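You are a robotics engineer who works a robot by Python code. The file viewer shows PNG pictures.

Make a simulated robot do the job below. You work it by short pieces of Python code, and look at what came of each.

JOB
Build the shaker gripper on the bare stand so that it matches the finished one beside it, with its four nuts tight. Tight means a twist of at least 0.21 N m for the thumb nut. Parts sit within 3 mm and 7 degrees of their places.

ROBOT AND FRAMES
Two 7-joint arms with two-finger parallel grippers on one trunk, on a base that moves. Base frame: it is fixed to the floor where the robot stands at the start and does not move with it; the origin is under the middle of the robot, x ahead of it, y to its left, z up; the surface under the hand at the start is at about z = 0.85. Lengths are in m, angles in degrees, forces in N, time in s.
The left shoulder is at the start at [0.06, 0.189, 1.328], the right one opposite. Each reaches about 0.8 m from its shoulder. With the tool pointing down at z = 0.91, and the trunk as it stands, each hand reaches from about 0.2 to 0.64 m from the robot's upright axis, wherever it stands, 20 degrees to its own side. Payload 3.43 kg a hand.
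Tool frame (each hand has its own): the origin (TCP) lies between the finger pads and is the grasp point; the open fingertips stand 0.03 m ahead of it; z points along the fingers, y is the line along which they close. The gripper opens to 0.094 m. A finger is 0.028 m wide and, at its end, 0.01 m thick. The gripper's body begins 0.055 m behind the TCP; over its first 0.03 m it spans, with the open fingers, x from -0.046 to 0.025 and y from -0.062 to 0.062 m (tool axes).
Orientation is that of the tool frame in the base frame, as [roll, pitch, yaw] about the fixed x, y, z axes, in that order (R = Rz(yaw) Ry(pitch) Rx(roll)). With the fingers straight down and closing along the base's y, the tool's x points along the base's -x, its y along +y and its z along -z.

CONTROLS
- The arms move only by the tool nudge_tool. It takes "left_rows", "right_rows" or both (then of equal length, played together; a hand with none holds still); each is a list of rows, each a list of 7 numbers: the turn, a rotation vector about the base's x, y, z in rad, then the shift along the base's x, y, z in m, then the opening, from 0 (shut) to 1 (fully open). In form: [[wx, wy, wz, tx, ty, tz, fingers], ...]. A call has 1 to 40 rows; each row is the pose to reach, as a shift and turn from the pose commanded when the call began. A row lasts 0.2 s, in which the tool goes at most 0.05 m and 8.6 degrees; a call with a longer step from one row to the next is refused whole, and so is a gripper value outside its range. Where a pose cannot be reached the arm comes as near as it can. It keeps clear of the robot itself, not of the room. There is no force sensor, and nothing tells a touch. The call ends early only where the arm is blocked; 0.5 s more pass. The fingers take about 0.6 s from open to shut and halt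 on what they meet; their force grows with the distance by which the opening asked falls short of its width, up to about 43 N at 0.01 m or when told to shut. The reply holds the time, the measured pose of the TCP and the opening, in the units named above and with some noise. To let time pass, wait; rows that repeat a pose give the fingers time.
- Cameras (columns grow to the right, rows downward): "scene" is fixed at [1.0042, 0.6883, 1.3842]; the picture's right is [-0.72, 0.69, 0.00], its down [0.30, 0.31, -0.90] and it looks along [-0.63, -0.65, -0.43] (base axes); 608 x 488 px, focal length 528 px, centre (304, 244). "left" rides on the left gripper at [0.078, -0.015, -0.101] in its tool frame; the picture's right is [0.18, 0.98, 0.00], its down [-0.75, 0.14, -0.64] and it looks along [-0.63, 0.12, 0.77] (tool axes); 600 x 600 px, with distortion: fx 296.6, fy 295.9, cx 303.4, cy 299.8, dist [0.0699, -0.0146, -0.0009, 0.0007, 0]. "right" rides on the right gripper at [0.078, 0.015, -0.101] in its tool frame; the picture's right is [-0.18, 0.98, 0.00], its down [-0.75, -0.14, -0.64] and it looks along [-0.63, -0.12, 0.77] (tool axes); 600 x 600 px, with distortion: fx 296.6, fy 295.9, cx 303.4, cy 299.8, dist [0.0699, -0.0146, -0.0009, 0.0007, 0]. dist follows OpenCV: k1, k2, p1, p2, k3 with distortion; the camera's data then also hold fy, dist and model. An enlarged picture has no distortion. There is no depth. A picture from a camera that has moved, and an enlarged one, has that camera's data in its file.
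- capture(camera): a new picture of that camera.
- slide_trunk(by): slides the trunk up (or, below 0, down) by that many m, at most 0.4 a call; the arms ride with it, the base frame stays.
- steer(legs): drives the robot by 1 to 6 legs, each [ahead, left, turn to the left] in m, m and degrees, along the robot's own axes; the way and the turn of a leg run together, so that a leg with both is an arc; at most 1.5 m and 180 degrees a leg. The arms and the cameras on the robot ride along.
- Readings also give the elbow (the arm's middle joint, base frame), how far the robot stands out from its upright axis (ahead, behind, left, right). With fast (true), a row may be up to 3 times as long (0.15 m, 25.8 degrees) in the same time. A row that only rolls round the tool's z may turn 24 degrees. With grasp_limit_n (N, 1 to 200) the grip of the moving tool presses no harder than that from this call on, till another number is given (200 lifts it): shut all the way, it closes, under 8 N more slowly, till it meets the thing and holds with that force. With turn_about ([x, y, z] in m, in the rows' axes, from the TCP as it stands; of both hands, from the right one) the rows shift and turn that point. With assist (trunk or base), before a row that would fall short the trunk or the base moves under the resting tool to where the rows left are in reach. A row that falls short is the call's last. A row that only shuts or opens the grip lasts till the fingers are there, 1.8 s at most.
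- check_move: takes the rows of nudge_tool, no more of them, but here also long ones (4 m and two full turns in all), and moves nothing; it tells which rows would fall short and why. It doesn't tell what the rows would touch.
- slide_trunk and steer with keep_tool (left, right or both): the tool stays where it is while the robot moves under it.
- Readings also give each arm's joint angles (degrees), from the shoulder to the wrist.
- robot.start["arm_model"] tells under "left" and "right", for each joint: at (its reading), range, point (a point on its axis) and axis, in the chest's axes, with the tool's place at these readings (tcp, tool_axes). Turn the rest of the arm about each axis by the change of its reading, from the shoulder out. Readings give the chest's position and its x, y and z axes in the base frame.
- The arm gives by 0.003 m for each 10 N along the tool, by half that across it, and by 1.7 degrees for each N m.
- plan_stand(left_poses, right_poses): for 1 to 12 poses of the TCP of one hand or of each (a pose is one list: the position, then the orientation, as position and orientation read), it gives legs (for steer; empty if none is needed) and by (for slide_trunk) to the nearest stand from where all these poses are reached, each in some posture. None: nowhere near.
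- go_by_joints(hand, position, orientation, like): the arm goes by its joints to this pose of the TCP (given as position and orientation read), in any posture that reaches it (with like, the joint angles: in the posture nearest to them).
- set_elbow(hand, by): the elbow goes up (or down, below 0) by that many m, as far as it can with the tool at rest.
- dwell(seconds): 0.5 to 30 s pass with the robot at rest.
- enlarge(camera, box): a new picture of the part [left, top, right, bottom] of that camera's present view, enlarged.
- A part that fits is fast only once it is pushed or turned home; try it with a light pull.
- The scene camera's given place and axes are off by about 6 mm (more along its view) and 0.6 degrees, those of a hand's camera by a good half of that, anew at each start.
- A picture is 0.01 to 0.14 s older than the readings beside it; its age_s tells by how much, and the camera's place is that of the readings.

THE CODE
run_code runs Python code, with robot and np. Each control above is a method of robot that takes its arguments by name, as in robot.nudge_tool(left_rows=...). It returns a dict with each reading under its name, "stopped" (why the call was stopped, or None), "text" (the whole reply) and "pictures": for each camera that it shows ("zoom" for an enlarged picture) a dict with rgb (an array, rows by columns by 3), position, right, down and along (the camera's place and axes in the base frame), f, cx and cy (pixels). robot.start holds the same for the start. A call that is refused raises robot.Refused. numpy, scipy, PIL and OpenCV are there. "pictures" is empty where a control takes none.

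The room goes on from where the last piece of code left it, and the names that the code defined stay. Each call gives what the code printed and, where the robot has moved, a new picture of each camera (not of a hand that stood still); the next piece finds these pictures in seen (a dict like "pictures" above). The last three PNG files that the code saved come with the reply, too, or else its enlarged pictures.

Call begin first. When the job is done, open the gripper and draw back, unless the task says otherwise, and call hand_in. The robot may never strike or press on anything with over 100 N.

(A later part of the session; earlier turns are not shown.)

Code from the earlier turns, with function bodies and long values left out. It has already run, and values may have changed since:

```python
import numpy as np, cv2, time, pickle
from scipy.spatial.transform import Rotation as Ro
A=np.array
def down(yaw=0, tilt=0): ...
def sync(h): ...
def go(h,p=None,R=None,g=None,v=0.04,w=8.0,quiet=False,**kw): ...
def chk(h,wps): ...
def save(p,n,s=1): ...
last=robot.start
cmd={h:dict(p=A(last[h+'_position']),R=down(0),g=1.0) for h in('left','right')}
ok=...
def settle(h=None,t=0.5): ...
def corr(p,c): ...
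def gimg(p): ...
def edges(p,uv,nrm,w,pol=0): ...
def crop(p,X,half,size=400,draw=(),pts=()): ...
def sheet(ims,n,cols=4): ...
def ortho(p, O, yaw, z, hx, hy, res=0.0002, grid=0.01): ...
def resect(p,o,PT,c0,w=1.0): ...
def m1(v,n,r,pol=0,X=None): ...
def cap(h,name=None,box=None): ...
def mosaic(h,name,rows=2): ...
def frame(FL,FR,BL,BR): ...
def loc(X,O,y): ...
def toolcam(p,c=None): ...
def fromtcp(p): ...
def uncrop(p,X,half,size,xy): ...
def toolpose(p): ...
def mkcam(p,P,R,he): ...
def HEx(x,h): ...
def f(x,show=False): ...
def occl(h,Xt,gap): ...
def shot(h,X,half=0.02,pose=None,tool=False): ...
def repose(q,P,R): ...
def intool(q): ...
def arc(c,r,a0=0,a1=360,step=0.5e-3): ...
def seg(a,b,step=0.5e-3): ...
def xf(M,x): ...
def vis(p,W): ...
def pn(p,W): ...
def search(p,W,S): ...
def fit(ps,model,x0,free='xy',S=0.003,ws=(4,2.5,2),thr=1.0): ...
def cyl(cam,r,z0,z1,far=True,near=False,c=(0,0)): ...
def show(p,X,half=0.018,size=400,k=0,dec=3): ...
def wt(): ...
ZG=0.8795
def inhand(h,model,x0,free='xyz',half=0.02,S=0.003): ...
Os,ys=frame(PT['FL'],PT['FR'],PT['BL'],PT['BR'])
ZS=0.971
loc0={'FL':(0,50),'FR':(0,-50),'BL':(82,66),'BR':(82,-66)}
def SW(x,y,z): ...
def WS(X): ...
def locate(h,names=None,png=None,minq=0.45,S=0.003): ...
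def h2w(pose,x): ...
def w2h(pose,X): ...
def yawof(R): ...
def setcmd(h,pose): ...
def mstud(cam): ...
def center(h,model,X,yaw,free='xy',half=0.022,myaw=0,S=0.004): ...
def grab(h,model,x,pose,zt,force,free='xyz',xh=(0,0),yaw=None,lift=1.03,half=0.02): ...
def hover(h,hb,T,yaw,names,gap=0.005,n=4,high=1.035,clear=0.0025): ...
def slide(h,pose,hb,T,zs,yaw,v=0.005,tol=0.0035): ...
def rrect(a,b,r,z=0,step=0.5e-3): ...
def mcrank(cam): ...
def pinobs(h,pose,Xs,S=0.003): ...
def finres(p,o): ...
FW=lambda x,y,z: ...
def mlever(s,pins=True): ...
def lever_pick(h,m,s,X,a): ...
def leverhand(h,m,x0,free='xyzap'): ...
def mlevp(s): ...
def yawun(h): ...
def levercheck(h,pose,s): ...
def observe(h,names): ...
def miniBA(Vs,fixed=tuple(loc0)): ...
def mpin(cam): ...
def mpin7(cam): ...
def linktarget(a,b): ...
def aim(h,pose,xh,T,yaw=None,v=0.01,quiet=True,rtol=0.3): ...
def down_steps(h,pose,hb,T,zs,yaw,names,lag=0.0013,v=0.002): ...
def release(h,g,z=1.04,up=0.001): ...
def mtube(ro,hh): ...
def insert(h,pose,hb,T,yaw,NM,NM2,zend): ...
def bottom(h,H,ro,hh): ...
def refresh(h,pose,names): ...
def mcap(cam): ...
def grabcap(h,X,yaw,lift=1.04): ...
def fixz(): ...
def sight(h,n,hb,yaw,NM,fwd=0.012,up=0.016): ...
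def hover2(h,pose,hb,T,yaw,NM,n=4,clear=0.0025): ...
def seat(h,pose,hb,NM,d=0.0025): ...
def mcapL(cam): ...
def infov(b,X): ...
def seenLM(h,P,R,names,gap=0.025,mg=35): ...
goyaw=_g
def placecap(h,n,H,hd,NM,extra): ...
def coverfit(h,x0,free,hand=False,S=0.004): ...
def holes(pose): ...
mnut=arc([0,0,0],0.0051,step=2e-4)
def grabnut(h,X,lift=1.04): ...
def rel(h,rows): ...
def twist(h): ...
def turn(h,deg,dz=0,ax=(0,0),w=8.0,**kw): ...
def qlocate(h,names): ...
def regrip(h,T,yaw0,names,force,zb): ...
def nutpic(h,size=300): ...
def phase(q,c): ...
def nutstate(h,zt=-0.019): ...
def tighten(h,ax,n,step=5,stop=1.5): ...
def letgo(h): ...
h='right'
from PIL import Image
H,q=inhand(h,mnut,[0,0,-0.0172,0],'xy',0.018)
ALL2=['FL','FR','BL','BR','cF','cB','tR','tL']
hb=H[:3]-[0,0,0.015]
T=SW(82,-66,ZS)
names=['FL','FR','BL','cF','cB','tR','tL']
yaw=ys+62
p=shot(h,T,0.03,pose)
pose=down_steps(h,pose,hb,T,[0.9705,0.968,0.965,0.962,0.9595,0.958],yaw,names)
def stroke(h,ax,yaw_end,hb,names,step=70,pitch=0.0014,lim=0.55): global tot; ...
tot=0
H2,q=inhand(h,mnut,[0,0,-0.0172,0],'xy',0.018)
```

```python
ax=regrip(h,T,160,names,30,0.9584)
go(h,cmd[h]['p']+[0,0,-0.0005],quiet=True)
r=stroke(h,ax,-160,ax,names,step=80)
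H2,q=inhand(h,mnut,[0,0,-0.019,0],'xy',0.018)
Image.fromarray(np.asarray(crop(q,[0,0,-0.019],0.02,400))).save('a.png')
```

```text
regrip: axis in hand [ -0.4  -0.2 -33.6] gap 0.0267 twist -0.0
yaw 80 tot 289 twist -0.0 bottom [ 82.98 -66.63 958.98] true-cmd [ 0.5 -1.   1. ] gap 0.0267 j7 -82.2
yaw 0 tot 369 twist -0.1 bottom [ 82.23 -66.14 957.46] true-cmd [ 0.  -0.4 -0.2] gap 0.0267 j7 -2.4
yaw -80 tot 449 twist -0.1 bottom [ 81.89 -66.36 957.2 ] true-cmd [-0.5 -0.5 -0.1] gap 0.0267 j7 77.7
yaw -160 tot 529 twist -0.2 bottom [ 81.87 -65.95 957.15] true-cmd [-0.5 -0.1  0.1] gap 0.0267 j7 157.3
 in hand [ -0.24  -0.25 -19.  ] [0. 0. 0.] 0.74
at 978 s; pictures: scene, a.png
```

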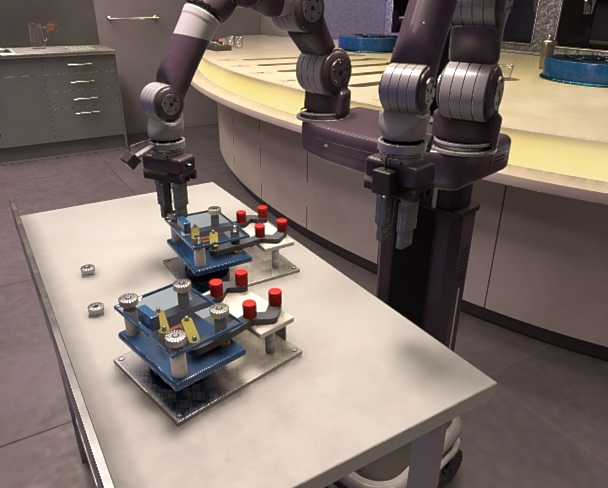

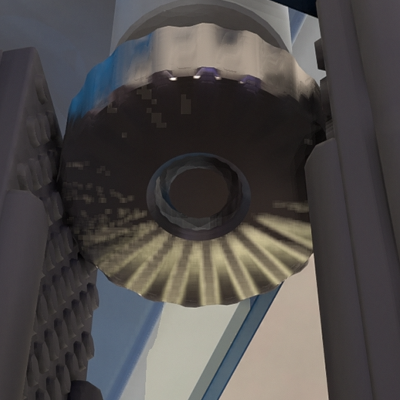

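```python
ax=regrip(h,T,160,names,30,0.9571)
go(h,cmd[h]['p']+[0,0,-0.0007],quiet=True)
r=stroke(h,ax,-160,ax,names,step=80)
H2,q=inhand(h,mnut,[0,0,-0.019,0],'xy',0.018)
Image.fromarray(np.asarray(crop(q,[0,0,-0.019],0.02,400))).save('a.png')
```

```text
regrip: axis in hand [ -0.3  -0.2 -33.6] gap 0.0264 twist 0.01
yaw 80 tot 609 twist 0.01 bottom [ 82.63 -66.56 957.24] true-cmd [ 0.3 -0.7  0.7] gap 0.0264 j7 -82.3
yaw 0 tot 689 twist 0.11 bottom [ 82.09 -66.18 956.37] true-cmd [-0.2 -0.4  0.1] gap 0.0263 j7 -2.9
yaw -80 tot 769 twist -0.19 bottom [ 81.83 -66.23 956.06] true-cmd [-0.6 -0.3  0.2] gap 0.0263 j7 77.4
yaw -160 tot 849 twist -0.0 bottom [ 81.95 -65.9  955.81] true-cmd [-0.5 -0.   0.2] gap 0.0263 j7 157.2
 in hand [  0.05  -0.35 -19.  ] [0. 0. 0.] 0.75
at 1003 s; pictures: scene, a.png
```

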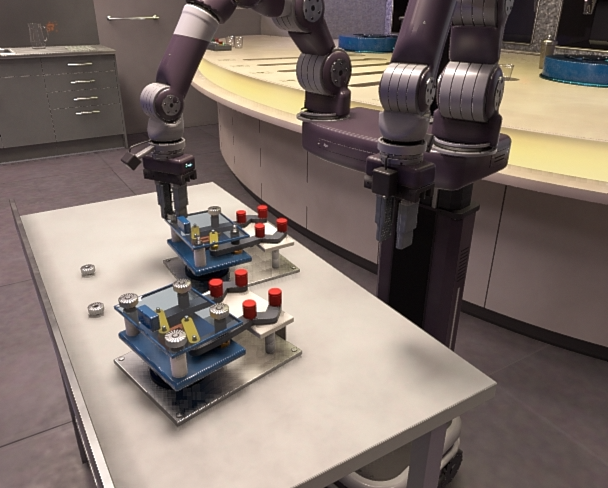

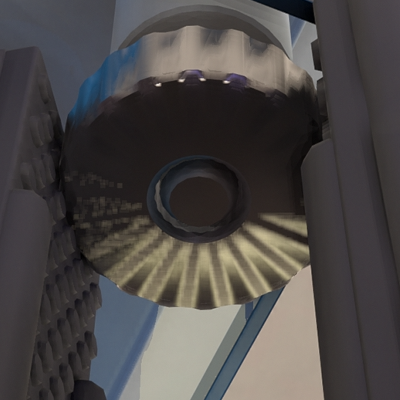

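```python
ax=regrip(h,T,160,names,30,0.9557)
go(h,cmd[h]['p']+[0,0,-0.0007],quiet=True)
r=stroke(h,ax,0,ax,names,step=80,lim=0.35)
if r: r=stroke(h,ax,-160,ax,names,step=20,lim=0.35)
H2,q=inhand(h,mnut,[0,0,-0.019,0],'xy',0.018)
Image.fromarray(np.asarray(crop(q,[0,0,-0.019],0.02,400))).save('a.png')
```

```text
regrip: axis in hand [ -0.5  -0.2 -34.3] gap 0.0267 twist 0.06
yaw 80 tot 929 twist 0.17 bottom [ 83.01 -66.9  956.47] true-cmd [ 0.2 -1.2  2.1] gap 0.0267 j7 -82.8
yaw 0 tot 1009 twist 0.17 bottom [ 82.17 -66.13 954.89] true-cmd [-0.5 -0.3  0.8] gap 0.0267 j7 -2.9
yaw -20 tot 1029 twist 0.07 bottom [ 82.03 -66.26 955.15] true-cmd [-0.5 -0.4  1.1] gap 0.0267 j7 17.1
yaw -40 tot 1049 twist 0.17 bottom [ 81.98 -66.19 954.91] true-cmd [-0.5 -0.4  1. ] gap 0.0267 j7 36.7
yaw -60 tot 1069 twist 0.26 bottom [ 81.97 -66.29 954.72] true-cmd [-0.7 -0.4  0.8] gap 0.0267 j7 57.1
yaw -80 tot 1089 twist -0.03 bottom [ 81.77 -66.26 954.53] true-cmd [-0.8 -0.4  0.7] gap 0.0267 j7 76.9
yaw -100 tot 1109 twist 0.16 bottom [ 81.81 -66.17 954.64] true-cmd [-0.9 -0.2  0.9] gap 0.0267 j7 97.1
yaw -120 tot 1129 twist 0.36 bottom [ 81.72 -66.15 954.44] true-cmd [-0.9 -0.3  0.8] gap 0.0267 j7 116.5
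 in hand [ -0.54  -0.08 -19.  ] [0. 0. 0.] 0.82
at 1031 s; pictures: scene, right, a.png
```

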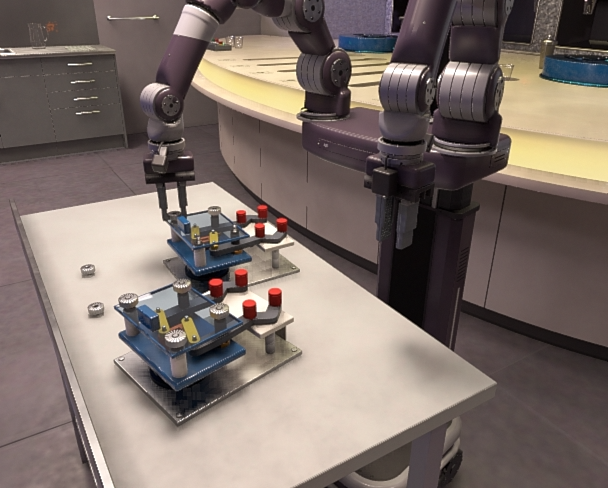

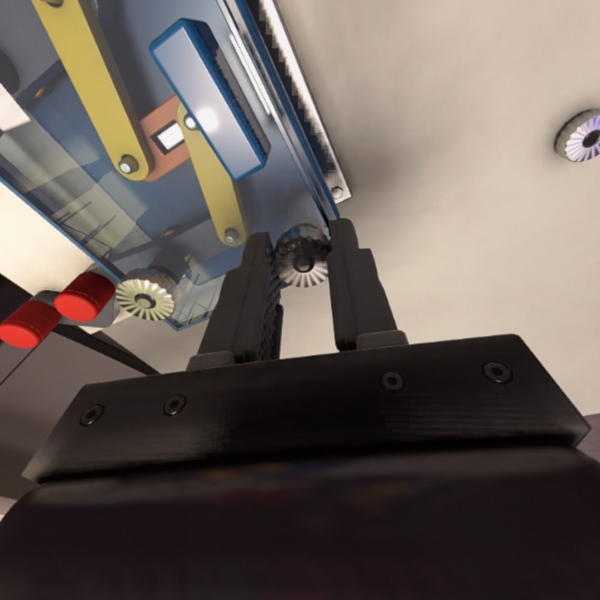

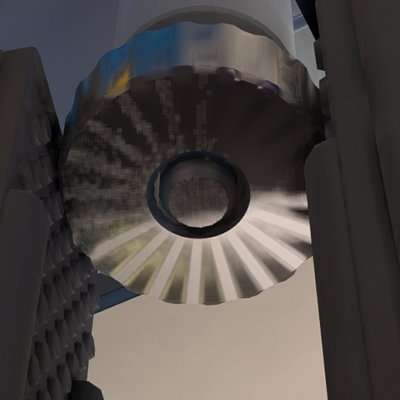

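```python
ax=regrip(h,T,10,names,45,0.9544)
def tighten2(h,ax,n,step=5,stop=1.3,nslip=2):
    ims=[]; pr=None; tot=0; k=0
    for i in range(n):
        if i: turn(h,-step,-0.0014*step/360,ax[:2]); settle()
        ph,mag,tv,c,im=nutstate(h); tv=(tv+twist(h))/2; ims.append(im); d=0 if pr is None else (ph-pr+6)%18-6; pr=ph; tot+=d
        print(i,'yaw',round(yawun(h)),'twist',round(tv,2),'slip',round(d,1),'nut turned',round(i*step-tot,1),'mag',round(mag,2),'centre',np.round(c[:2]*1e3,1),'gap',last[h+'_finger_gap'])
        if d>0.6*step and tv>0.5: k+=1
        if tv>stop or not ok or k>=nslip: break
    return ims
ims=tighten2(h,ax,20)
sheet(ims[-12:],'a.png',6)
```

```text
regrip: axis in hand [  0.1  -0.  -34. ] gap 0.026 twist 0.05
0 yaw 10 twist 0.03 slip 0 nut turned 0 mag 0.13 centre [ 0.4 -0.2] gap 0.026
1 yaw 5 twist 0.03 slip 2.1 nut turned 2.9 mag 0.22 centre [ 0.4 -0.1] gap 0.026
2 yaw 0 twist -0.06 slip 1.2 nut turned 6.7 mag 0.4 centre [ 0.4 -0.1] gap 0.026
3 yaw -5 twist -0.06 slip 0.4 nut turned 11.3 mag 0.48 centre [ 0.4 -0.1] gap 0.026
4 yaw -10 twist -0.05 slip 0.3 nut turned 16.0 mag 0.41 centre [ 0.4 -0.1] gap 0.026
5 yaw -15 twist 0.01 slip 0.2 nut turned 20.8 mag 0.34 centre [ 0.4 -0.1] gap 0.026
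6 yaw -20 twist -0.04 slip 0.4 nut turned 25.4 mag 0.3 centre [ 0.4 -0.1] gap 0.026
7 yaw -25 twist 0.05 slip -0.1 nut turned 30.5 mag 0.35 centre [ 0.5 -0.1] gap 0.026
8 yaw -30 twist 0.23 slip 0.4 nut turned 35.1 mag 0.51 centre [ 0.3 -0.2] gap 0.026
9 yaw -35 twist 0.46 slip 0.1 nut turned 40.0 mag 0.64 centre [ 0.4 -0.1] gap 0.026
10 yaw -40 twist 0.24 slip 0.4 nut turned 44.6 mag 0.67 centre [ 0.5 -0.1] gap 0.026
11 yaw -45 twist 0.25 slip 0.4 nut turned 49.2 mag 0.67 centre [ 0.5 -0.1] gap 0.026
12 yaw -50 twist 0.32 slip 0.3 nut turned 53.9 mag 0.66 centre [ 0.6 -0.1] gap 0.026
13 yaw -55 twist 0.26 slip 0.3 nut turned 58.6 mag 0.65 centre [ 0.7 -0.1] gap 0.0261
14 yaw -60 twist 0.51 slip 0.6 nut turned 63.0 mag 0.67 centre [ 0.7 -0.1] gap 0.0261
15 yaw -65 twist 0.48 slip 0.4 nut turned 67.5 mag 0.67 centre [ 0.6 -0.1] gap 0.0261
16 yaw -70 twist 0.42 slip 0.4 nut turned 72.1 mag 0.67 centre [ 0.5 -0.1] gap 0.0261
17 yaw -75 twist 0.56 slip 0.6 nut turned 76.5 mag 0.68 centre [ 0.3 -0.2] gap 0.0261
18 yaw -80 twist 0.38 slip 1.2 nut turned 80.3 mag 0.68 centre [ 0.2 -0.1] gap 0.0262
19 yaw -85 twist 0.15 slip 4.3 nut turned 81.0 mag 0.7 centre [ 0.6 -0.1] gap 0.0266
at 1060 s; pictures: scene, right, a.png
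```

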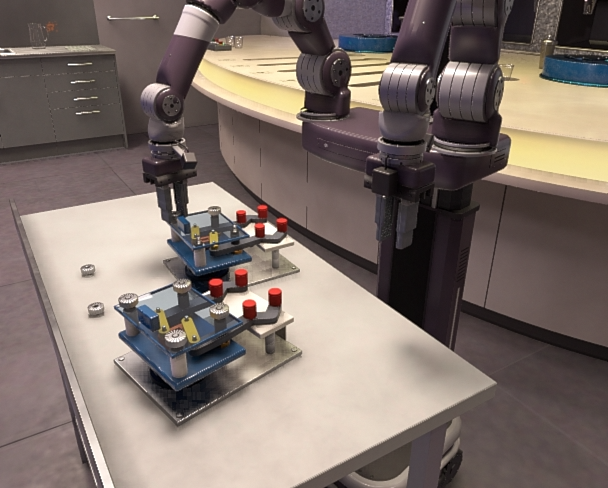

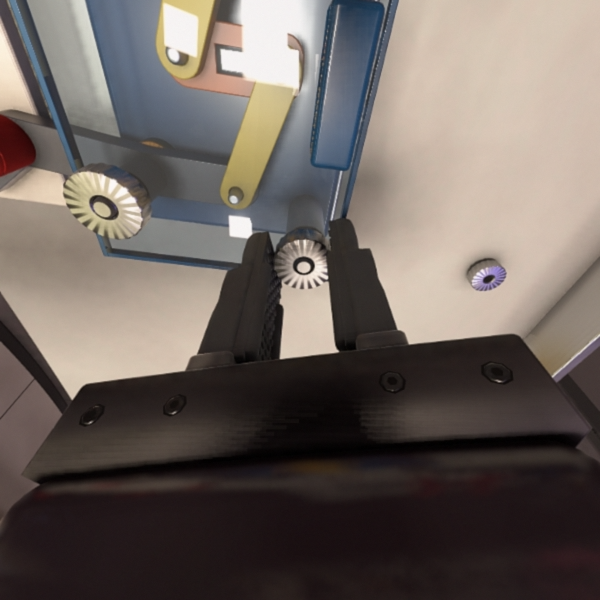

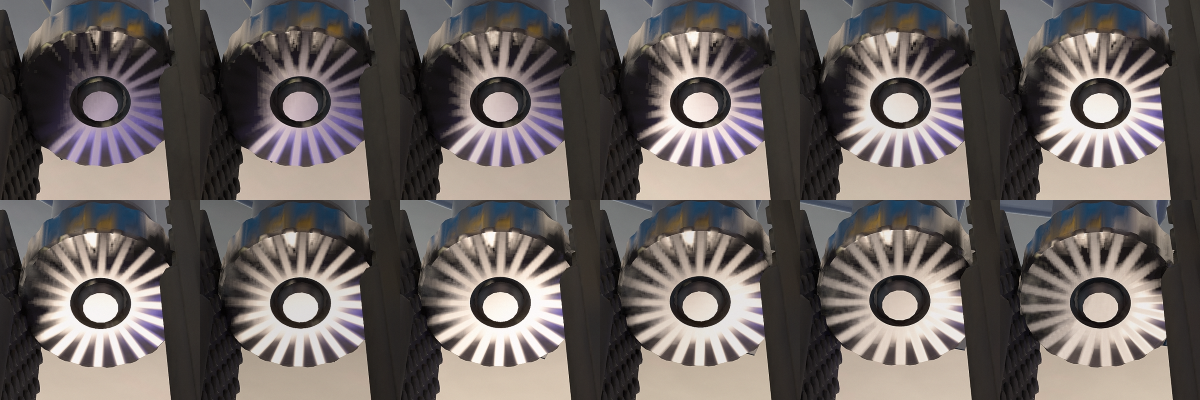

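```python
ims=tighten2(h,ax,10,step=4)
sheet(ims[-12:],'a.png',6)
```

```text
0 yaw -85 twist 0.15 slip 0 nut turned 0 mag 0.7 centre [ 0.6 -0.1] gap 0.0266
1 yaw -89 twist 0.53 slip 2.9 nut turned 1.1 mag 0.69 centre [ 0.  -0.2] gap 0.0267
2 yaw -93 twist 0.16 slip 3.9 nut turned 1.2 mag 0.71 centre [ 0.7 -0.2] gap 0.0267
3 yaw -97 twist 0.44 slip 3.6 nut turned 1.6 mag 0.71 centre [ 1.  -0.1] gap 0.0266
4 yaw -101 twist -0.17 slip 4.8 nut turned 0.8 mag 0.71 centre [ 0.6 -0.1] gap 0.0264
5 yaw -105 twist 0.06 slip 3.5 nut turned 1.3 mag 0.71 centre [ 0.7 -0.2] gap 0.0261
6 yaw -109 twist 0.44 slip 2.8 nut turned 2.5 mag 0.71 centre [ 0.6 -0.2] gap 0.0261
7 yaw -113 twist 0.35 slip 2.9 nut turned 3.5 mag 0.71 centre [ 0.9 -0.2] gap 0.0263
8 yaw -117 twist 0.43 slip 2.6 nut turned 4.9 mag 0.73 centre [ 0.5 -0.1] gap 0.0266
9 yaw -121 twist 0.25 slip 3.4 nut turned 5.6 mag 0.71 centre [ 0.6 -0.1] gap 0.0268
at 1069 s; pictures: scene, right, a.png
```

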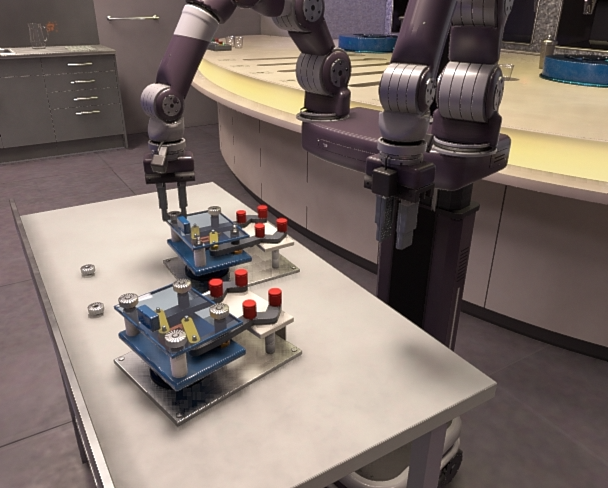

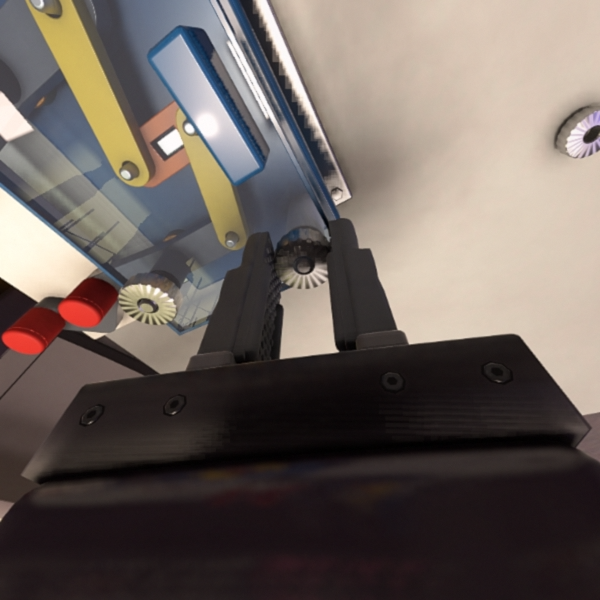

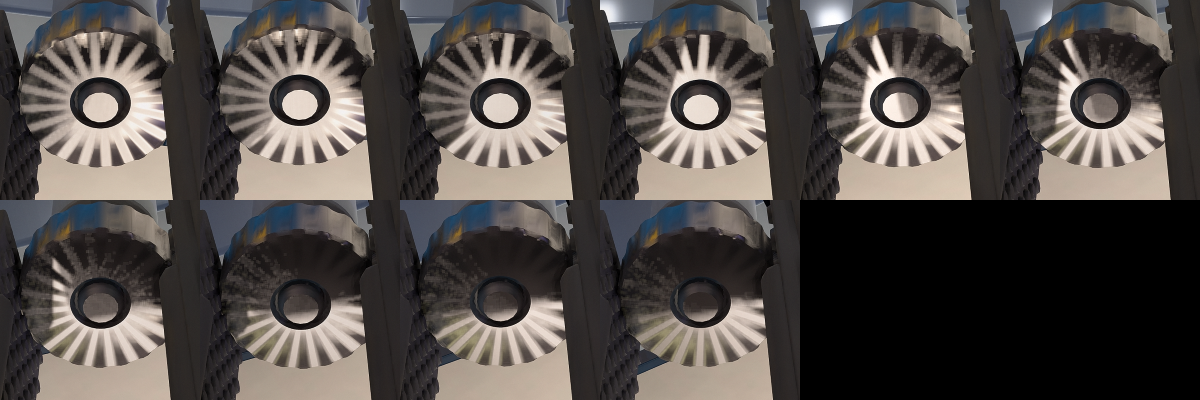

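```python
def camtw(h,names):
    pose=qlocate(h,names); return float(np.degrees((pose[1]*cmd[h]['R'].inv()).as_rotvec())[2]),np.round((pose[0]-cmd[h]['p'])*1e3,1)
print('loaded',[camtw(h,names) for i in range(2)])
go(h,g=0.41,quiet=True); settle()
print('open',[camtw(h,names) for i in range(2)])
ax=regrip(h,T,-5,names,200,0.9542)
t0=camtw(h,names); print('closed',t0)
pr=None; ims=[]
for i in range(12):
    if i: turn(h,-1.5,0,ax[:2]); settle()
    ph,mag,tv,c,im=nutstate(h); ims.append(im); d=0 if pr is None else (ph-pr+6)%18-6; pr=ph
    tw,e=camtw(h,names); print(i,'yaw',round(yawun(h),1),'camtwist',round(tw-t0[0],2),e,'read',round(tv,2),'slip',round(d,1),'mag',round(mag,2),last['right_finger_gap'])
    if tw-t0[0]>1.3: break
sheet(ims,'a.png',6)
```

```text
loaded [(0.2781853767181692, array([-0.3, -0.1,  0.6])), (0.27829899290316346, array([-0.3, -0.1,  0.6]))]
open [(-0.2759809274197686, array([-1.5,  0.1, -0. ])), (-0.2758832564261877, array([-1.5,  0.1, -0. ]))]
regrip: axis in hand [  0.3   0.  -34.1] gap 0.0267 twist 0.42
closed (0.4361774163213409, array([-0.2, -0. ,  0.1]))
0 yaw -5.3 camtwist 0.0 [-0.2 -0.   0.1] read 0.42 slip 0 mag 0.45 0.0267
1 yaw -6.8 camtwist 0.1 [-0.2  0.1  0.3] read 0.52 slip 1.1 mag 0.46 0.0267
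2 yaw -8.3 camtwist 0.43 [-0.   0.   0.2] read 0.85 slip 0.8 mag 0.41 0.0267
3 yaw -9.8 camtwist 0.22 [0.1 0.  0.1] read 0.61 slip 1.5 mag 0.31 0.0267
4 yaw -11.3 camtwist 0.11 [-0.1 -0.   0.3] read 0.57 slip 1.7 mag 0.43 0.0266
5 yaw -12.8 camtwist 0.04 [-0.1 -0.   0.1] read 0.48 slip 1.3 mag 0.4 0.0266
6 yaw -14.3 camtwist 0.3 [ 0. -0.  0.] read 0.8 slip 1.2 mag 0.37 0.0266
7 yaw -15.8 camtwist -0.09 [-0.3  0.   0.2] read 0.36 slip 1.7 mag 0.44 0.0264
8 yaw -17.3 camtwist 0.02 [ 0.  -0.1  0.1] read 0.48 slip 1.4 mag 0.31 0.0263
9 yaw -18.8 camtwist 0.12 [ 0.3 -0.2  0.1] read 0.55 slip 1.9 mag 0.19 0.0262
10 yaw -20.3 camtwist -0.01 [ 0.4 -0.2  0.1] read 0.43 slip 1.3 mag 0.24 0.0261
11 yaw -21.8 camtwist 0.28 [ 0.6 -0.3  0.1] read 0.69 slip 0.5 mag 0.19 0.0261
at 1089 s; pictures: scene, right, a.png
```

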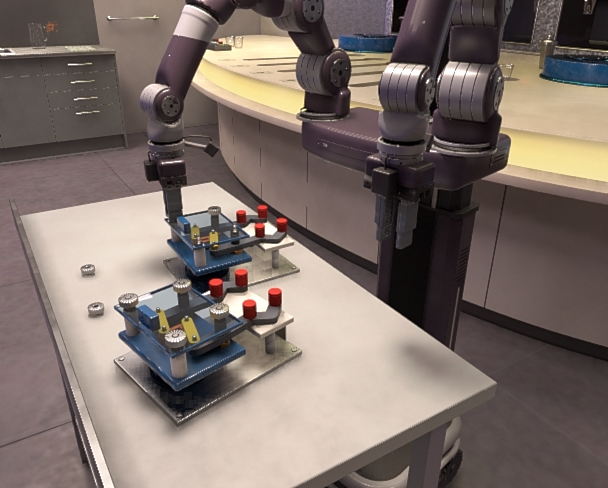

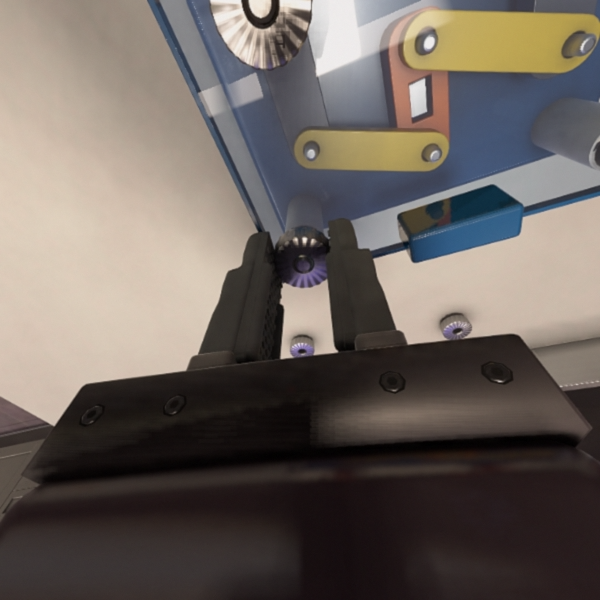

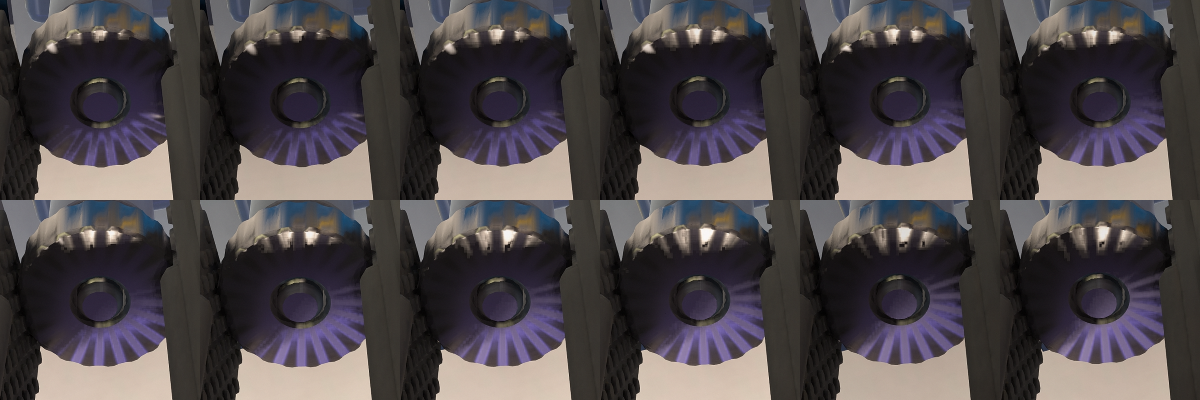

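```python
go(h,g=0.41,quiet=True); turn(h,-45-yawun(h),0); settle()
for i in range(2):
    pose=qlocate(h,names); aim(h,pose,A([0,0,-0.0325]),[T[0],T[1],0.9542],-45,rtol=0.5); settle()
print('open',camtw(h,names), nutstate(h,-0.0175)[:4])
go(h,g=0,grasp_limit_n=200,quiet=True); settle(); pose=qlocate(h,names); ax=w2h(pose,[T[0],T[1],0.9542]); print(ax,camtw(h,names))
pr=None; ims=[]
for i in range(7):
    if i: r=turn(h,-5,0,ax[:2]); t1=twist(h); settle()
    else: t1=0
    ph,mag,tv,c,im=nutstate(h,-0.0175); ims.append(im); d=0 if pr is None else (ph-pr+6)%18-6; pr=ph
    tw,e=camtw(h,names); print(i,'yaw',round(yawun(h),1),'camtwist',round(tw,2),e,'read',round(t1,2),round(tv,2),'slip',round(d,1),'mag',round(mag,2),last['right_finger_gap'])
    if tw>1.3: break
go(h,g=0.41,quiet=True); settle(); print('open',camtw(h,names), nutstate(h,-0.0175)[:4])
sheet(ims,'a.png',7)
```

```text
open (0.0017896578302914207, array([ 0.7, -0. , -0.1])) (1.7791380161978627, 0.6928674134486095, 0.005329687240848436, array([-0.0001, -0.0007, -0.0175]))
[-0.0003 -0.     -0.0325] (0.01595214359411235, array([ 0.3, -0.2, -0. ]))
0 yaw -44.7 camtwist 0.02 [ 0.3 -0.2 -0. ] read 0 0.01 slip 0 mag 0.64 0.0266
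1 yaw -49.7 camtwist 0.03 [ 0.8 -0.7 -0.1] read 0.18 0.11 slip 4.9 mag 0.54 0.0264
2 yaw -54.7 camtwist 0.29 [ 0.6 -0.5 -0. ] read 0.68 0.32 slip 4.1 mag 0.57 0.0263
3 yaw -59.7 camtwist 0.58 [ 0.6 -0.8 -0.2] read 1.18 0.56 slip 3.4 mag 0.55 0.0267
4 yaw -64.7 camtwist 0.65 [ 0.5 -0.5 -0. ] read 0.98 0.67 slip 4.0 mag 0.58 0.0269
5 yaw -69.7 camtwist 0.08 [ 0.4 -0.9 -0.1] read 0.38 0.09 slip 4.9 mag 0.6 0.0268
6 yaw -74.7 camtwist 0.16 [ 0.3 -0.5  0. ] read 0.28 0.19 slip 4.7 mag 0.65 0.0268
open (-0.38419739639540784, array([ 0.8, -0.3, -0.1])) (-7.523288709585708, 0.652273820793642, -0.3813059400657785, array([-0.0002, -0.0008, -0.0175]))
at 1101 s; pictures: scene, right, a.png
```

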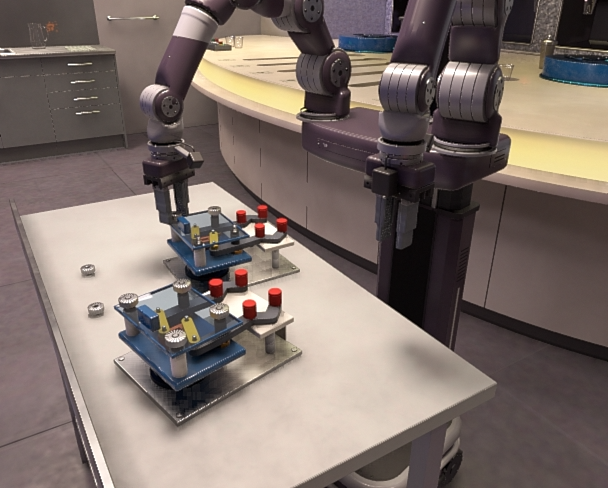

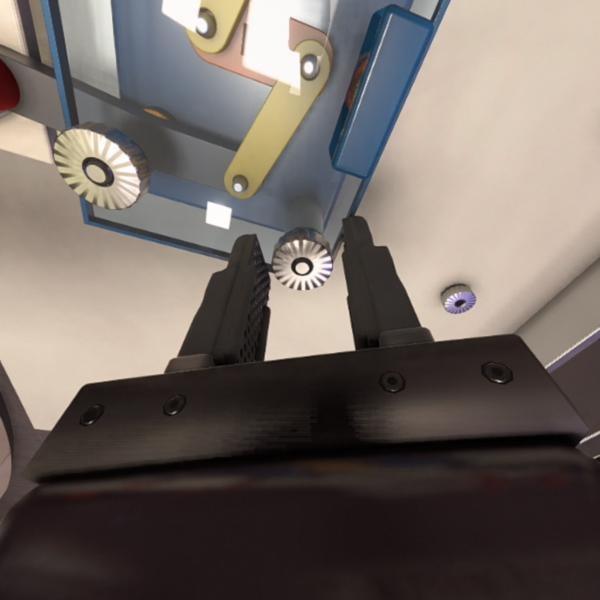

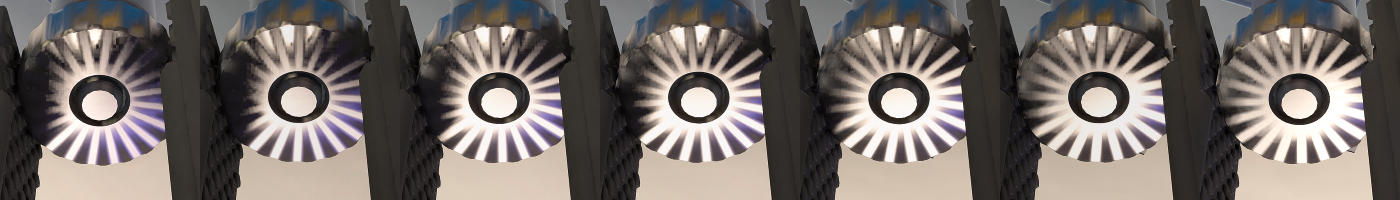

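```python
letgo(h)
goyaw(h,[0.50,-0.26,1.05],0,0.45)
r=robot.steer(legs=[[0.10,0,0]]); print(r['stopped'], r['text'][:700])
settle(); sync('left'); sync('right')
print(cmd['right']['p'],cmd['left']['p'])
for X in ([0.6482,-0.3072],[0.7025,-0.151]):
    for yw in (0,40,-40):
        print(X,yw,chk(h,[(A([*X,1.0]),down(yw),0.45),(A([*X,0.882]),down(yw),0.45)])[:200])
save(cap('scene'),'a.png')
```

```text
None time: 1107.4
left_position: [0.4763, 0.2621, 1.0599]
left_orientation: [179.9, 0.0, -179.8]
left_finger_gap: 0.0288
left_joint angles: [13.0, 3.7, 37.6, 106.5, -0.1, 32.2, -12.9]
left_elbow: [0.3056, 0.2203, 1.476]
right_position: [0.5994, -0.259, 1.051]
right_orientation: [180.0, 0.3, -180.0]
right_finger_gap: 0.0426
right_joint angles: [9.6, 27.3, 25.8, 83.1, 0.0, 43.5, -9.4]
right_elbow: [0.3893, -0.2259, 1.4289]
trunk travel left (down, up): [-0.793, 0.197]
robot x, y, heading: [0.1111, -0.0003, 0.4]
stands out: [0.535, 0.234, 0.308, 0.309]
chest position: [0.11, -0.0, 1.2202]
chest axes: [[1.0, 0.0049, -0.001], [-0.0049, 1.0, 0.0], [0.001, 0.0, 1.0]]
[ 0.6008 -0.2587  1.0513] [0.4779 0.2608 1.0591]
[0.6482, -0.3072] 0 every row is in reach
[0.6482, -0.3072] 40 every row is in reach
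[0.6482, -0.3072] -40 every row is in reach
[0.7025, -0.151] 0 every row is in reach
[0.7025, -0.151] 40 every row is in reach
[0.7025, -0.151] -40 every row is in reach
at 1108 s; pictures: scene, right, left, a.png
```

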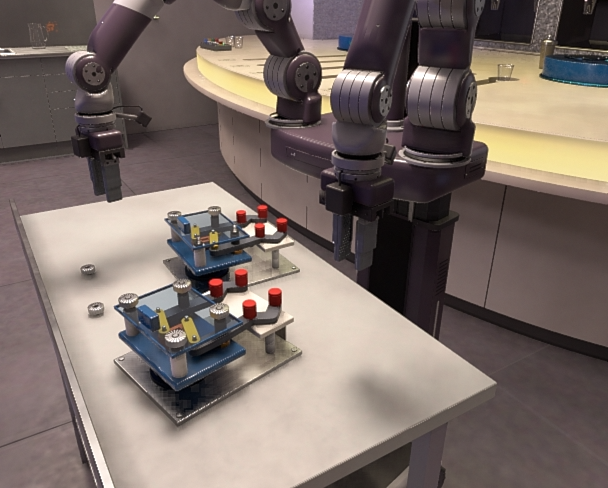

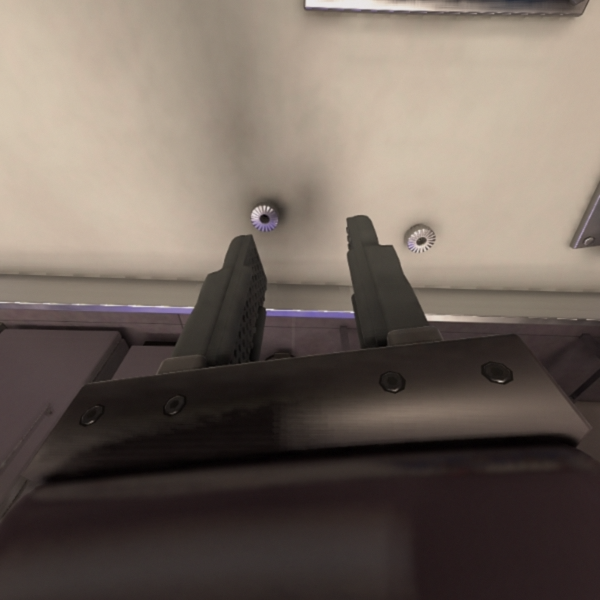

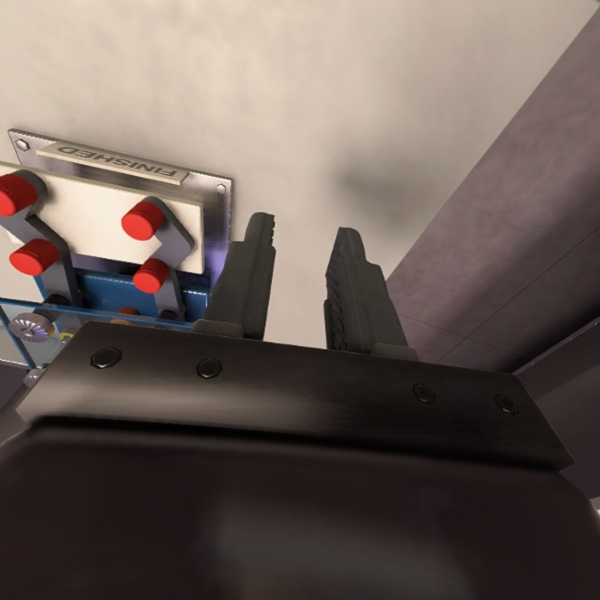

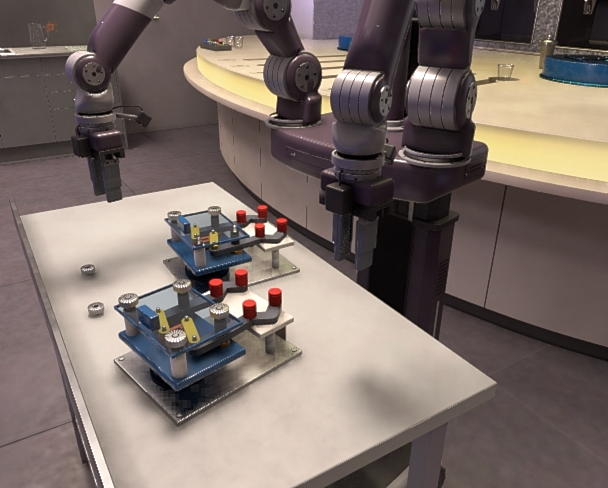

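```python
def grabnut2(h,X,yaw):
    goyaw(h,[X[0],X[1],1.02],yaw,0.45); goyaw(h,[X[0],X[1],ZG+0.03],yaw,0.45); settle(h)
    x,pose,im=center(h,mnut,[X[0],X[1],0.8647],0,'xy',0.018,S=0.005); ims=[cv2.resize(np.asarray(im),(300,300))]
    aim(h,pose,A([0,0,-0.023]),x[:3]); settle(); x,pose,im=center(h,mnut,x[:3],0,'xy',0.018,S=0.002); ims.append(cv2.resize(np.asarray(im),(300,300)))
    aim(h,pose,A([0,0,-0.018]),x[:3]); settle(h)
    go(h,g=0,grasp_limit_n=45,quiet=True); settle(h,1.0); zs=[toolpose(cap(h))[0][2]]; tot=0
    for dz in (0.002,0.003,0.005):
        go(h,cmd[h]['p']+[0,0,dz],v=0.004,quiet=True); settle(); tot+=dz; zs.append(toolpose(cap(h))[0][2]-tot)
        print(' gap',last[h+'_finger_gap'])
        if last[h+'_finger_gap']<0.025: raise RuntimeError('lost')
    z1=0.8647-np.mean(zs); print(np.round(zs,4))
    H,q=inhand(h,mnut,[0,0,z1,0],'xy',0.018); ims.append(np.asarray(crop(q,[0,0,z1],0.022,300)))
    return H,ims
H,ims=grabnut2(h,[0.7025,-0.151],0)
sheet(ims,'a.png',3)
```

```text
settled [ 0.7039 -0.1516  0.9108] err [ 1.4 -0.6  1.3] rot [ 0.  -0.1 -0. ] gap 0.0426
 part [ 0.7031 -0.1522  0.8647  0.    ] 0.97 in hand frame [ -1.   -0.4 -44.8]
 part [ 0.7016 -0.1525  0.8647  0.    ] 0.98 in hand frame [ -0.2  -0.3 -21.8]
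 settled [ 0.7017 -0.1524  0.8841] err [0.2 0.1 1.4] rot [ 0.  0. -0.] gap 0.0426
 settled [ 0.702  -0.1529  0.884 ] err [ 0.5 -0.4  1.3] rot [-0.1  0.1 -0. ] gap 0.0269
 gap 0.0269
 gap 0.0269
 gap 0.0269
[0.8832 0.8821 0.8816 0.8828]
 in hand [  0.49  -0.02 -17.73] [0. 0. 0.] 1.0
at 1119 s; pictures: scene, right, a.png
```

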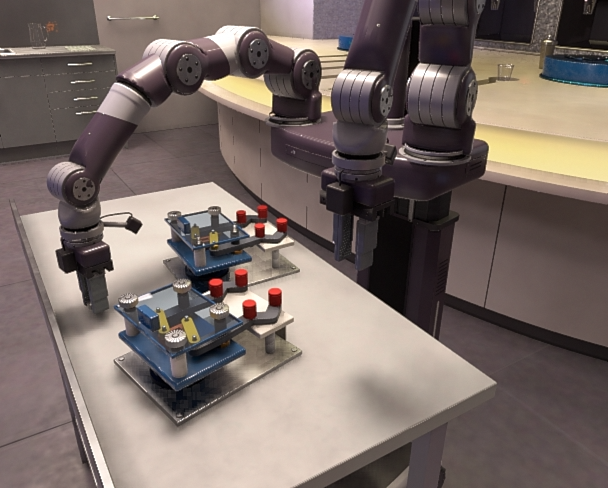

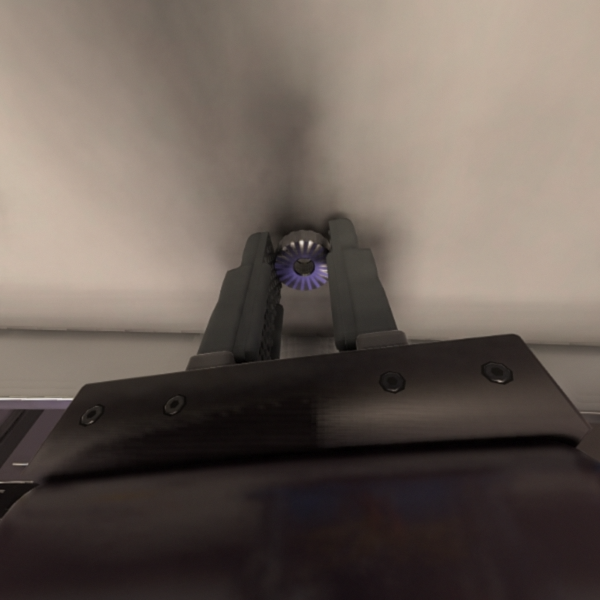

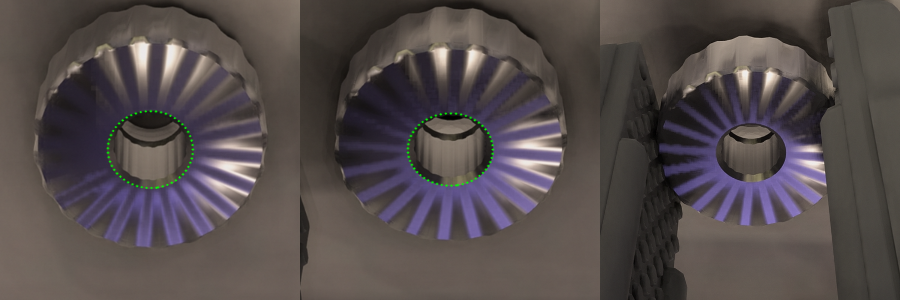

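```python
for z in (0.91,0.97,1.04):
    go(h,cmd[h]['p']*[1,1,0]+[0,0,z],v=0.025,quiet=True)
    if not ok or last['right_finger_gap']<0.025: raise RuntimeError('lost or short')
settle(); H,q=inhand(h,mnut,[0,0,H[2],0],'xy',0.018)
hb=H[:3]-[0,0,0.015]
T=SW(82,66,ZS); names=['FL','FR','cF','cB','tR','tL']; yaw=-52
pose=hover(h,hb,T,yaw,names)
print(last['right_finger_gap'],last['right_joint angles'])
p=shot(h,T,0.03,pose); Image.fromarray(np.asarray(crop(p,T,0.03,500))).save('a.png')
```

```text
in hand [  0.58  -0.02 -17.73] [0. 0. 0.] 0.89
 locate ['FL', 'FR', 'cF', 'tR', 'tL'] corr [-0.   0.3 -0.7 -0.7  0.4 -0.4] res 1.6 sd [0.1  0.13 0.22] true-cmd [ 0.4 -1.2 -2.2] [-0.09 -0.09 -0.02]
  at [ 82.74  64.86 976.83]
 locate ['FL', 'FR', 'cF', 'tR', 'tL'] corr [ 0.6 -0.1 -0.9 -0.9  0.5 -0.3] res 1.7 sd [0.1  0.13 0.22] true-cmd [-0.   0.6  0.5] [ 0.02 -0.04 -0.  ]
  at [ 81.89  66.56 974.03]
 locate ['FL', 'FR', 'cF', 'tR', 'tL'] corr [ 0.5 -0.1 -0.9 -0.9  0.5 -0.4] res 1.7 sd [0.1  0.13 0.22] true-cmd [0.  0.6 0.5] [-0. -0. -0.]
  at [ 81.91  66.57 974.02]
 locate ['FL', 'FR', 'cF', 'tR', 'tL'] corr [ 0.   0.8 -0.5 -0.9  0.5 -0.8] res 1.8 sd [0.09 0.13 0.22] true-cmd [-1.   0.3 -0.4] [-0.01  0.02  0.01]
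  at [ 80.9   66.08 973.05]
 locate ['FL', 'FR', 'cF', 'tR', 'tL'] corr [-1.   0.5 -1.  -0.5  0.5 -0.3] res 1.5 sd [0.09 0.13 0.22] true-cmd [ 0.9  0.8 -0.3] [-0.    0.05 -0.02]
  at [ 82.66  66.99 973.23]
0.0269 [-17.3, 26.9, 25.3, 102.9, -0.2, 24.8, 69.7]
at 1130 s; pictures: scene, right, a.png
```

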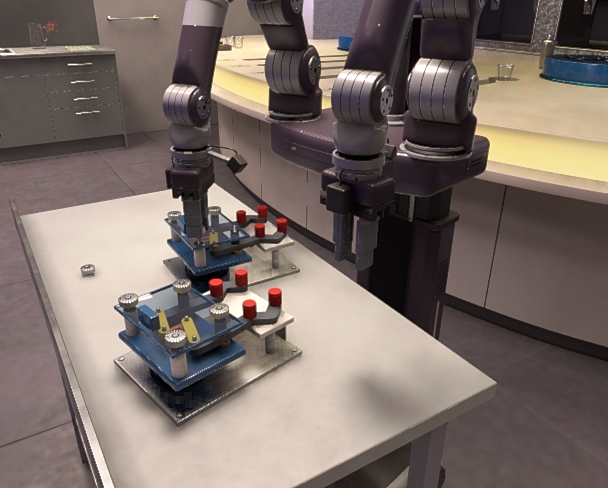

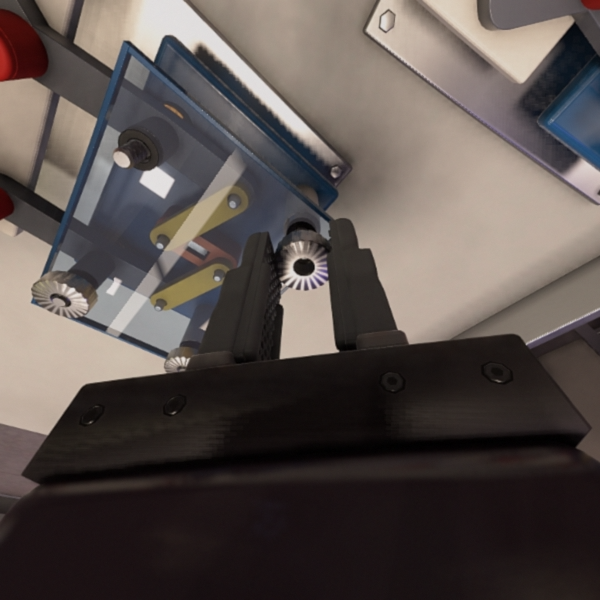

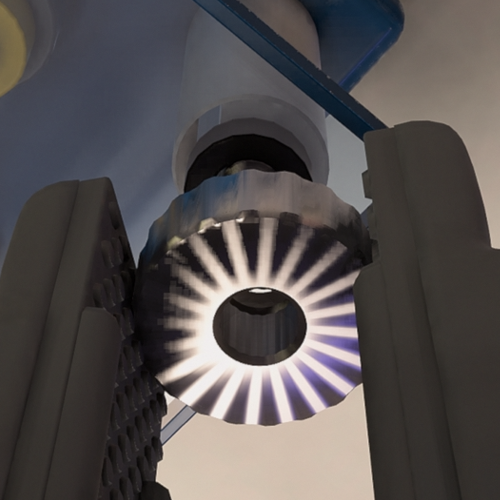

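```python
pose=down_steps(h,pose,hb,T,[0.9722,0.9703,0.968,0.965,0.962,0.9597,0.958],yaw,names)
H2,q=inhand(h,mnut,[0,0,H[2],0],'xy',0.018)
print(last['right_finger_gap'],twist(h))
Image.fromarray(np.asarray(crop(q,[0,0,H[2]],0.02,400))).save('a.png')
```

```text
locate ['FL', 'FR', 'cF', 'tR', 'tL'] corr [-0.5  0.5 -1.  -0.5  0.6 -0.3] res 1.6 sd [0.09 0.13 0.22] true-cmd [-0.2 -0.1  0.3] [-0.03 -0.07  0.01]
  want z 972.2 at [ 81.9   65.84 972.49]
 locate ['FL', 'FR', 'cF', 'tR', 'tL'] corr [-0.1  1.1 -1.6 -0.7  0.5 -0.7] res 1.7 sd [0.09 0.13 0.22] true-cmd [-0.2  0.1  0.3] [0.03 0.03 0.  ]
  want z 970.3 at [ 81.76  66.1  970.62]
 locate ['FL', 'FR', 'cF', 'tR', 'tL'] corr [ 0.   0.8 -0.5 -1.   0.5 -0.7] res 1.8 sd [0.09 0.12 0.21] true-cmd [ 0.2 -0.1  0.3] [-0.   -0.01  0.  ]
  want z 968.0 at [ 82.25  65.93 968.3 ]
 locate ['FL', 'FR', 'cF', 'tR', 'tL'] corr [-0.4  1.3 -1.6 -0.4  0.3 -0.5] res 1.3 sd [0.09 0.12 0.2 ] true-cmd [ 0.2  0.1 -0.7] [-0.04  0.02 -0.01]
  want z 965.0 at [ 82.19  66.12 964.32]
 locate ['FL', 'FR', 'cF', 'tR', 'tL'] corr [-0.1  0.4 -0.9 -0.7  0.5 -0.7] res 1.6 sd [0.09 0.12 0.2 ] true-cmd [0.1 0.3 0.5] [-0.01 -0.03  0.01]
  want z 962.0 at [ 82.07  66.34 962.46]
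 locate ['FL', 'FR', 'cF', 'tR', 'tL'] corr [ 0.3 -0.1 -1.6 -0.8  0.7 -0.4] res 1.6 sd [0.08 0.12 0.2 ] true-cmd [-0.2 -0.1  0.5] [ 0.02  0.   -0.01]
  want z 959.7 at [ 81.86  65.89 960.18]
 locate ['FL', 'FR', 'cF', 'tR', 'tL'] corr [-0.4  0.9 -0.9 -0.8  0.4 -0.6] res 1.6 sd [0.08 0.12 0.2 ] true-cmd [-0.1  0.1  1.3] [-0.01  0.06 -0.01]
  want z 958.0 at [ 81.83  66.01 959.26]
 in hand [  0.32   0.01 -17.73] [0. 0. 0.] 1.0
0.0269 0.02826445392392145
at 1139 s; pictures: scene, right, a.png
```

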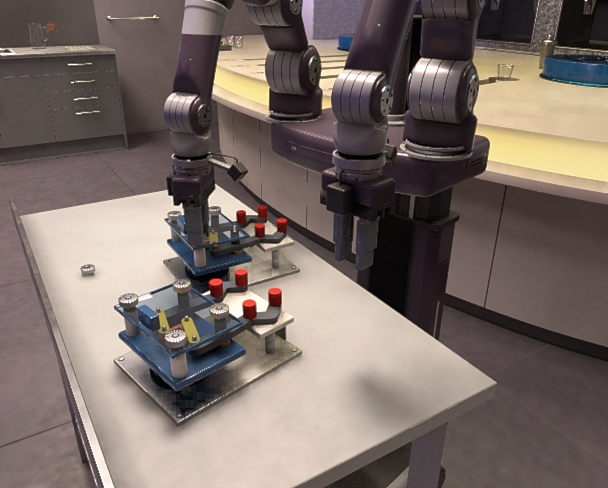

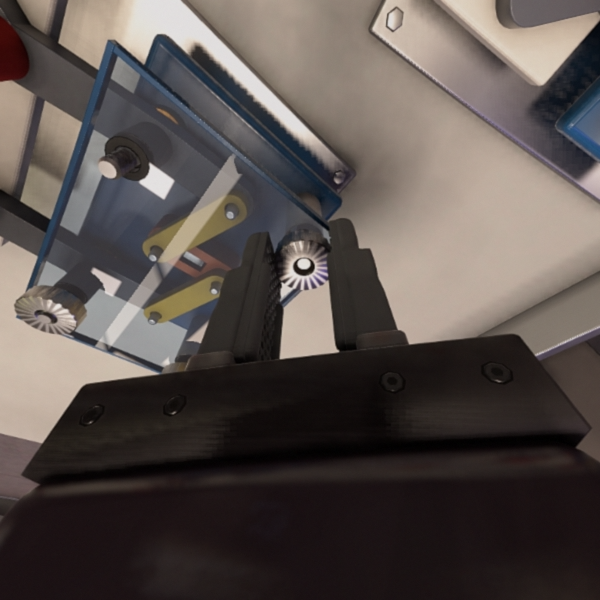

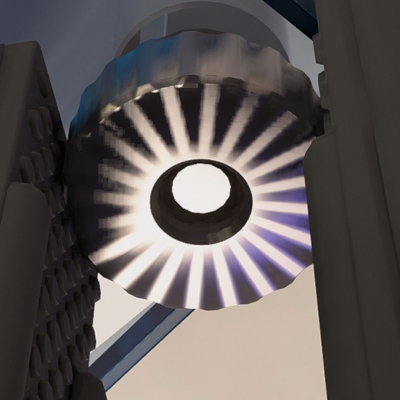

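```python
def regrip(h,T,yaw0,names,force,zb,deep=0.0335):
    """open, wind back, centre on the stud, close; zb is the nut's bottom"""
    go(h,cmd[h]['p']+[0,0,0.0008],quiet=True)
    go(h,g=0.41,quiet=True); go(h,cmd[h]['p']+[0,0,0.001],quiet=True)
    turn(h,yaw0-yawun(h),0,w=8.4); settle()
    if not ok: raise RuntimeError('short')
    for i in range(3):
        pose=qlocate(h,names); e=w2h(pose,[T[0],T[1],zb])-[0,0,-deep]
        if i and np.abs(e).max()<0.0005: break
        if np.abs(e).max()>0.006: raise RuntimeError('far off %s'%e)
        aim(h,pose,A([0,0,-deep]),[T[0],T[1],zb],yaw0,rtol=0.5); settle()
    go(h,g=0,grasp_limit_n=force,quiet=True); settle(); pose=qlocate(h,names); ax=w2h(pose,[T[0],T[1],zb])
    print('regrip: axis in hand',np.round(ax*1e3,1),'gap',last[h+'_finger_gap'],'twist',round(twist(h),2)); return ax
for yw in (150,155,160,165,175,180,185): print(yw,seenLM(h,SW(82,66,0.992),down(yw),names+['BR'],0.04))
tot=0
stroke(h,hb,-148,hb,names,step=48)
ax=regrip(h,T,152,names,30,0.9588)
go(h,cmd[h]['p']+[0,0,-0.0007],quiet=True)
r=stroke(h,ax,-148,ax,names,step=60)
H2,q=inhand(h,mnut,[0,0,-0.0185,0],'xy',0.018)
Image.fromarray(np.asarray(crop(q,[0,0,-0.0185],0.02,400))).save('a.png')
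```

```text
150 ['cF', 'cB', 'tR']
155 ['cF', 'cB', 'tR']
160 ['cB', 'tR']
165 ['cB', 'tR']
175 ['tR', 'tL']
180 ['tR', 'tL']
185 ['tR', 'tL']
yaw -100 tot 48 twist 0.03 bottom [ 81.87  66.17 959.06] true-cmd [-0.   0.1  1.2] gap 0.0269 j7 117.4
yaw -148 tot 96 twist 0.1 bottom [ 82.64  66.4  959.7 ] true-cmd [0.8 0.2 2.1] gap 0.0269 j7 165.3
regrip: axis in hand [ -0.1   0.1 -33.4] gap 0.0269 twist 0.03
yaw 92 tot 156 twist 0.33 bottom [ 81.66  66.38 958.01] true-cmd [-0.3  0.7 -0. ] gap 0.0269 j7 -74.8
yaw 32 tot 216 twist 0.03 bottom [ 82.22  66.45 957.68] true-cmd [ 0.2  0.7 -0.1] gap 0.0269 j7 -14.1
yaw -28 tot 276 twist 0.03 bottom [ 82.5   66.05 957.67] true-cmd [0.5 0.3 0.1] gap 0.0269 j7 46.0
yaw -88 tot 336 twist 0.53 bottom [ 82.59  66.07 957.86] true-cmd [0.6 0.3 0.5] gap 0.0269 j7 105.4
yaw -148 tot 396 twist 0.3 bottom [ 82.31  65.92 957.96] true-cmd [0.4 0.1 0.9] gap 0.0269 j7 164.9
 in hand [ -0.23  -0.15 -18.5 ] [0. 0. 0.] 0.7
at 1168 s; pictures: scene, right, a.png
```

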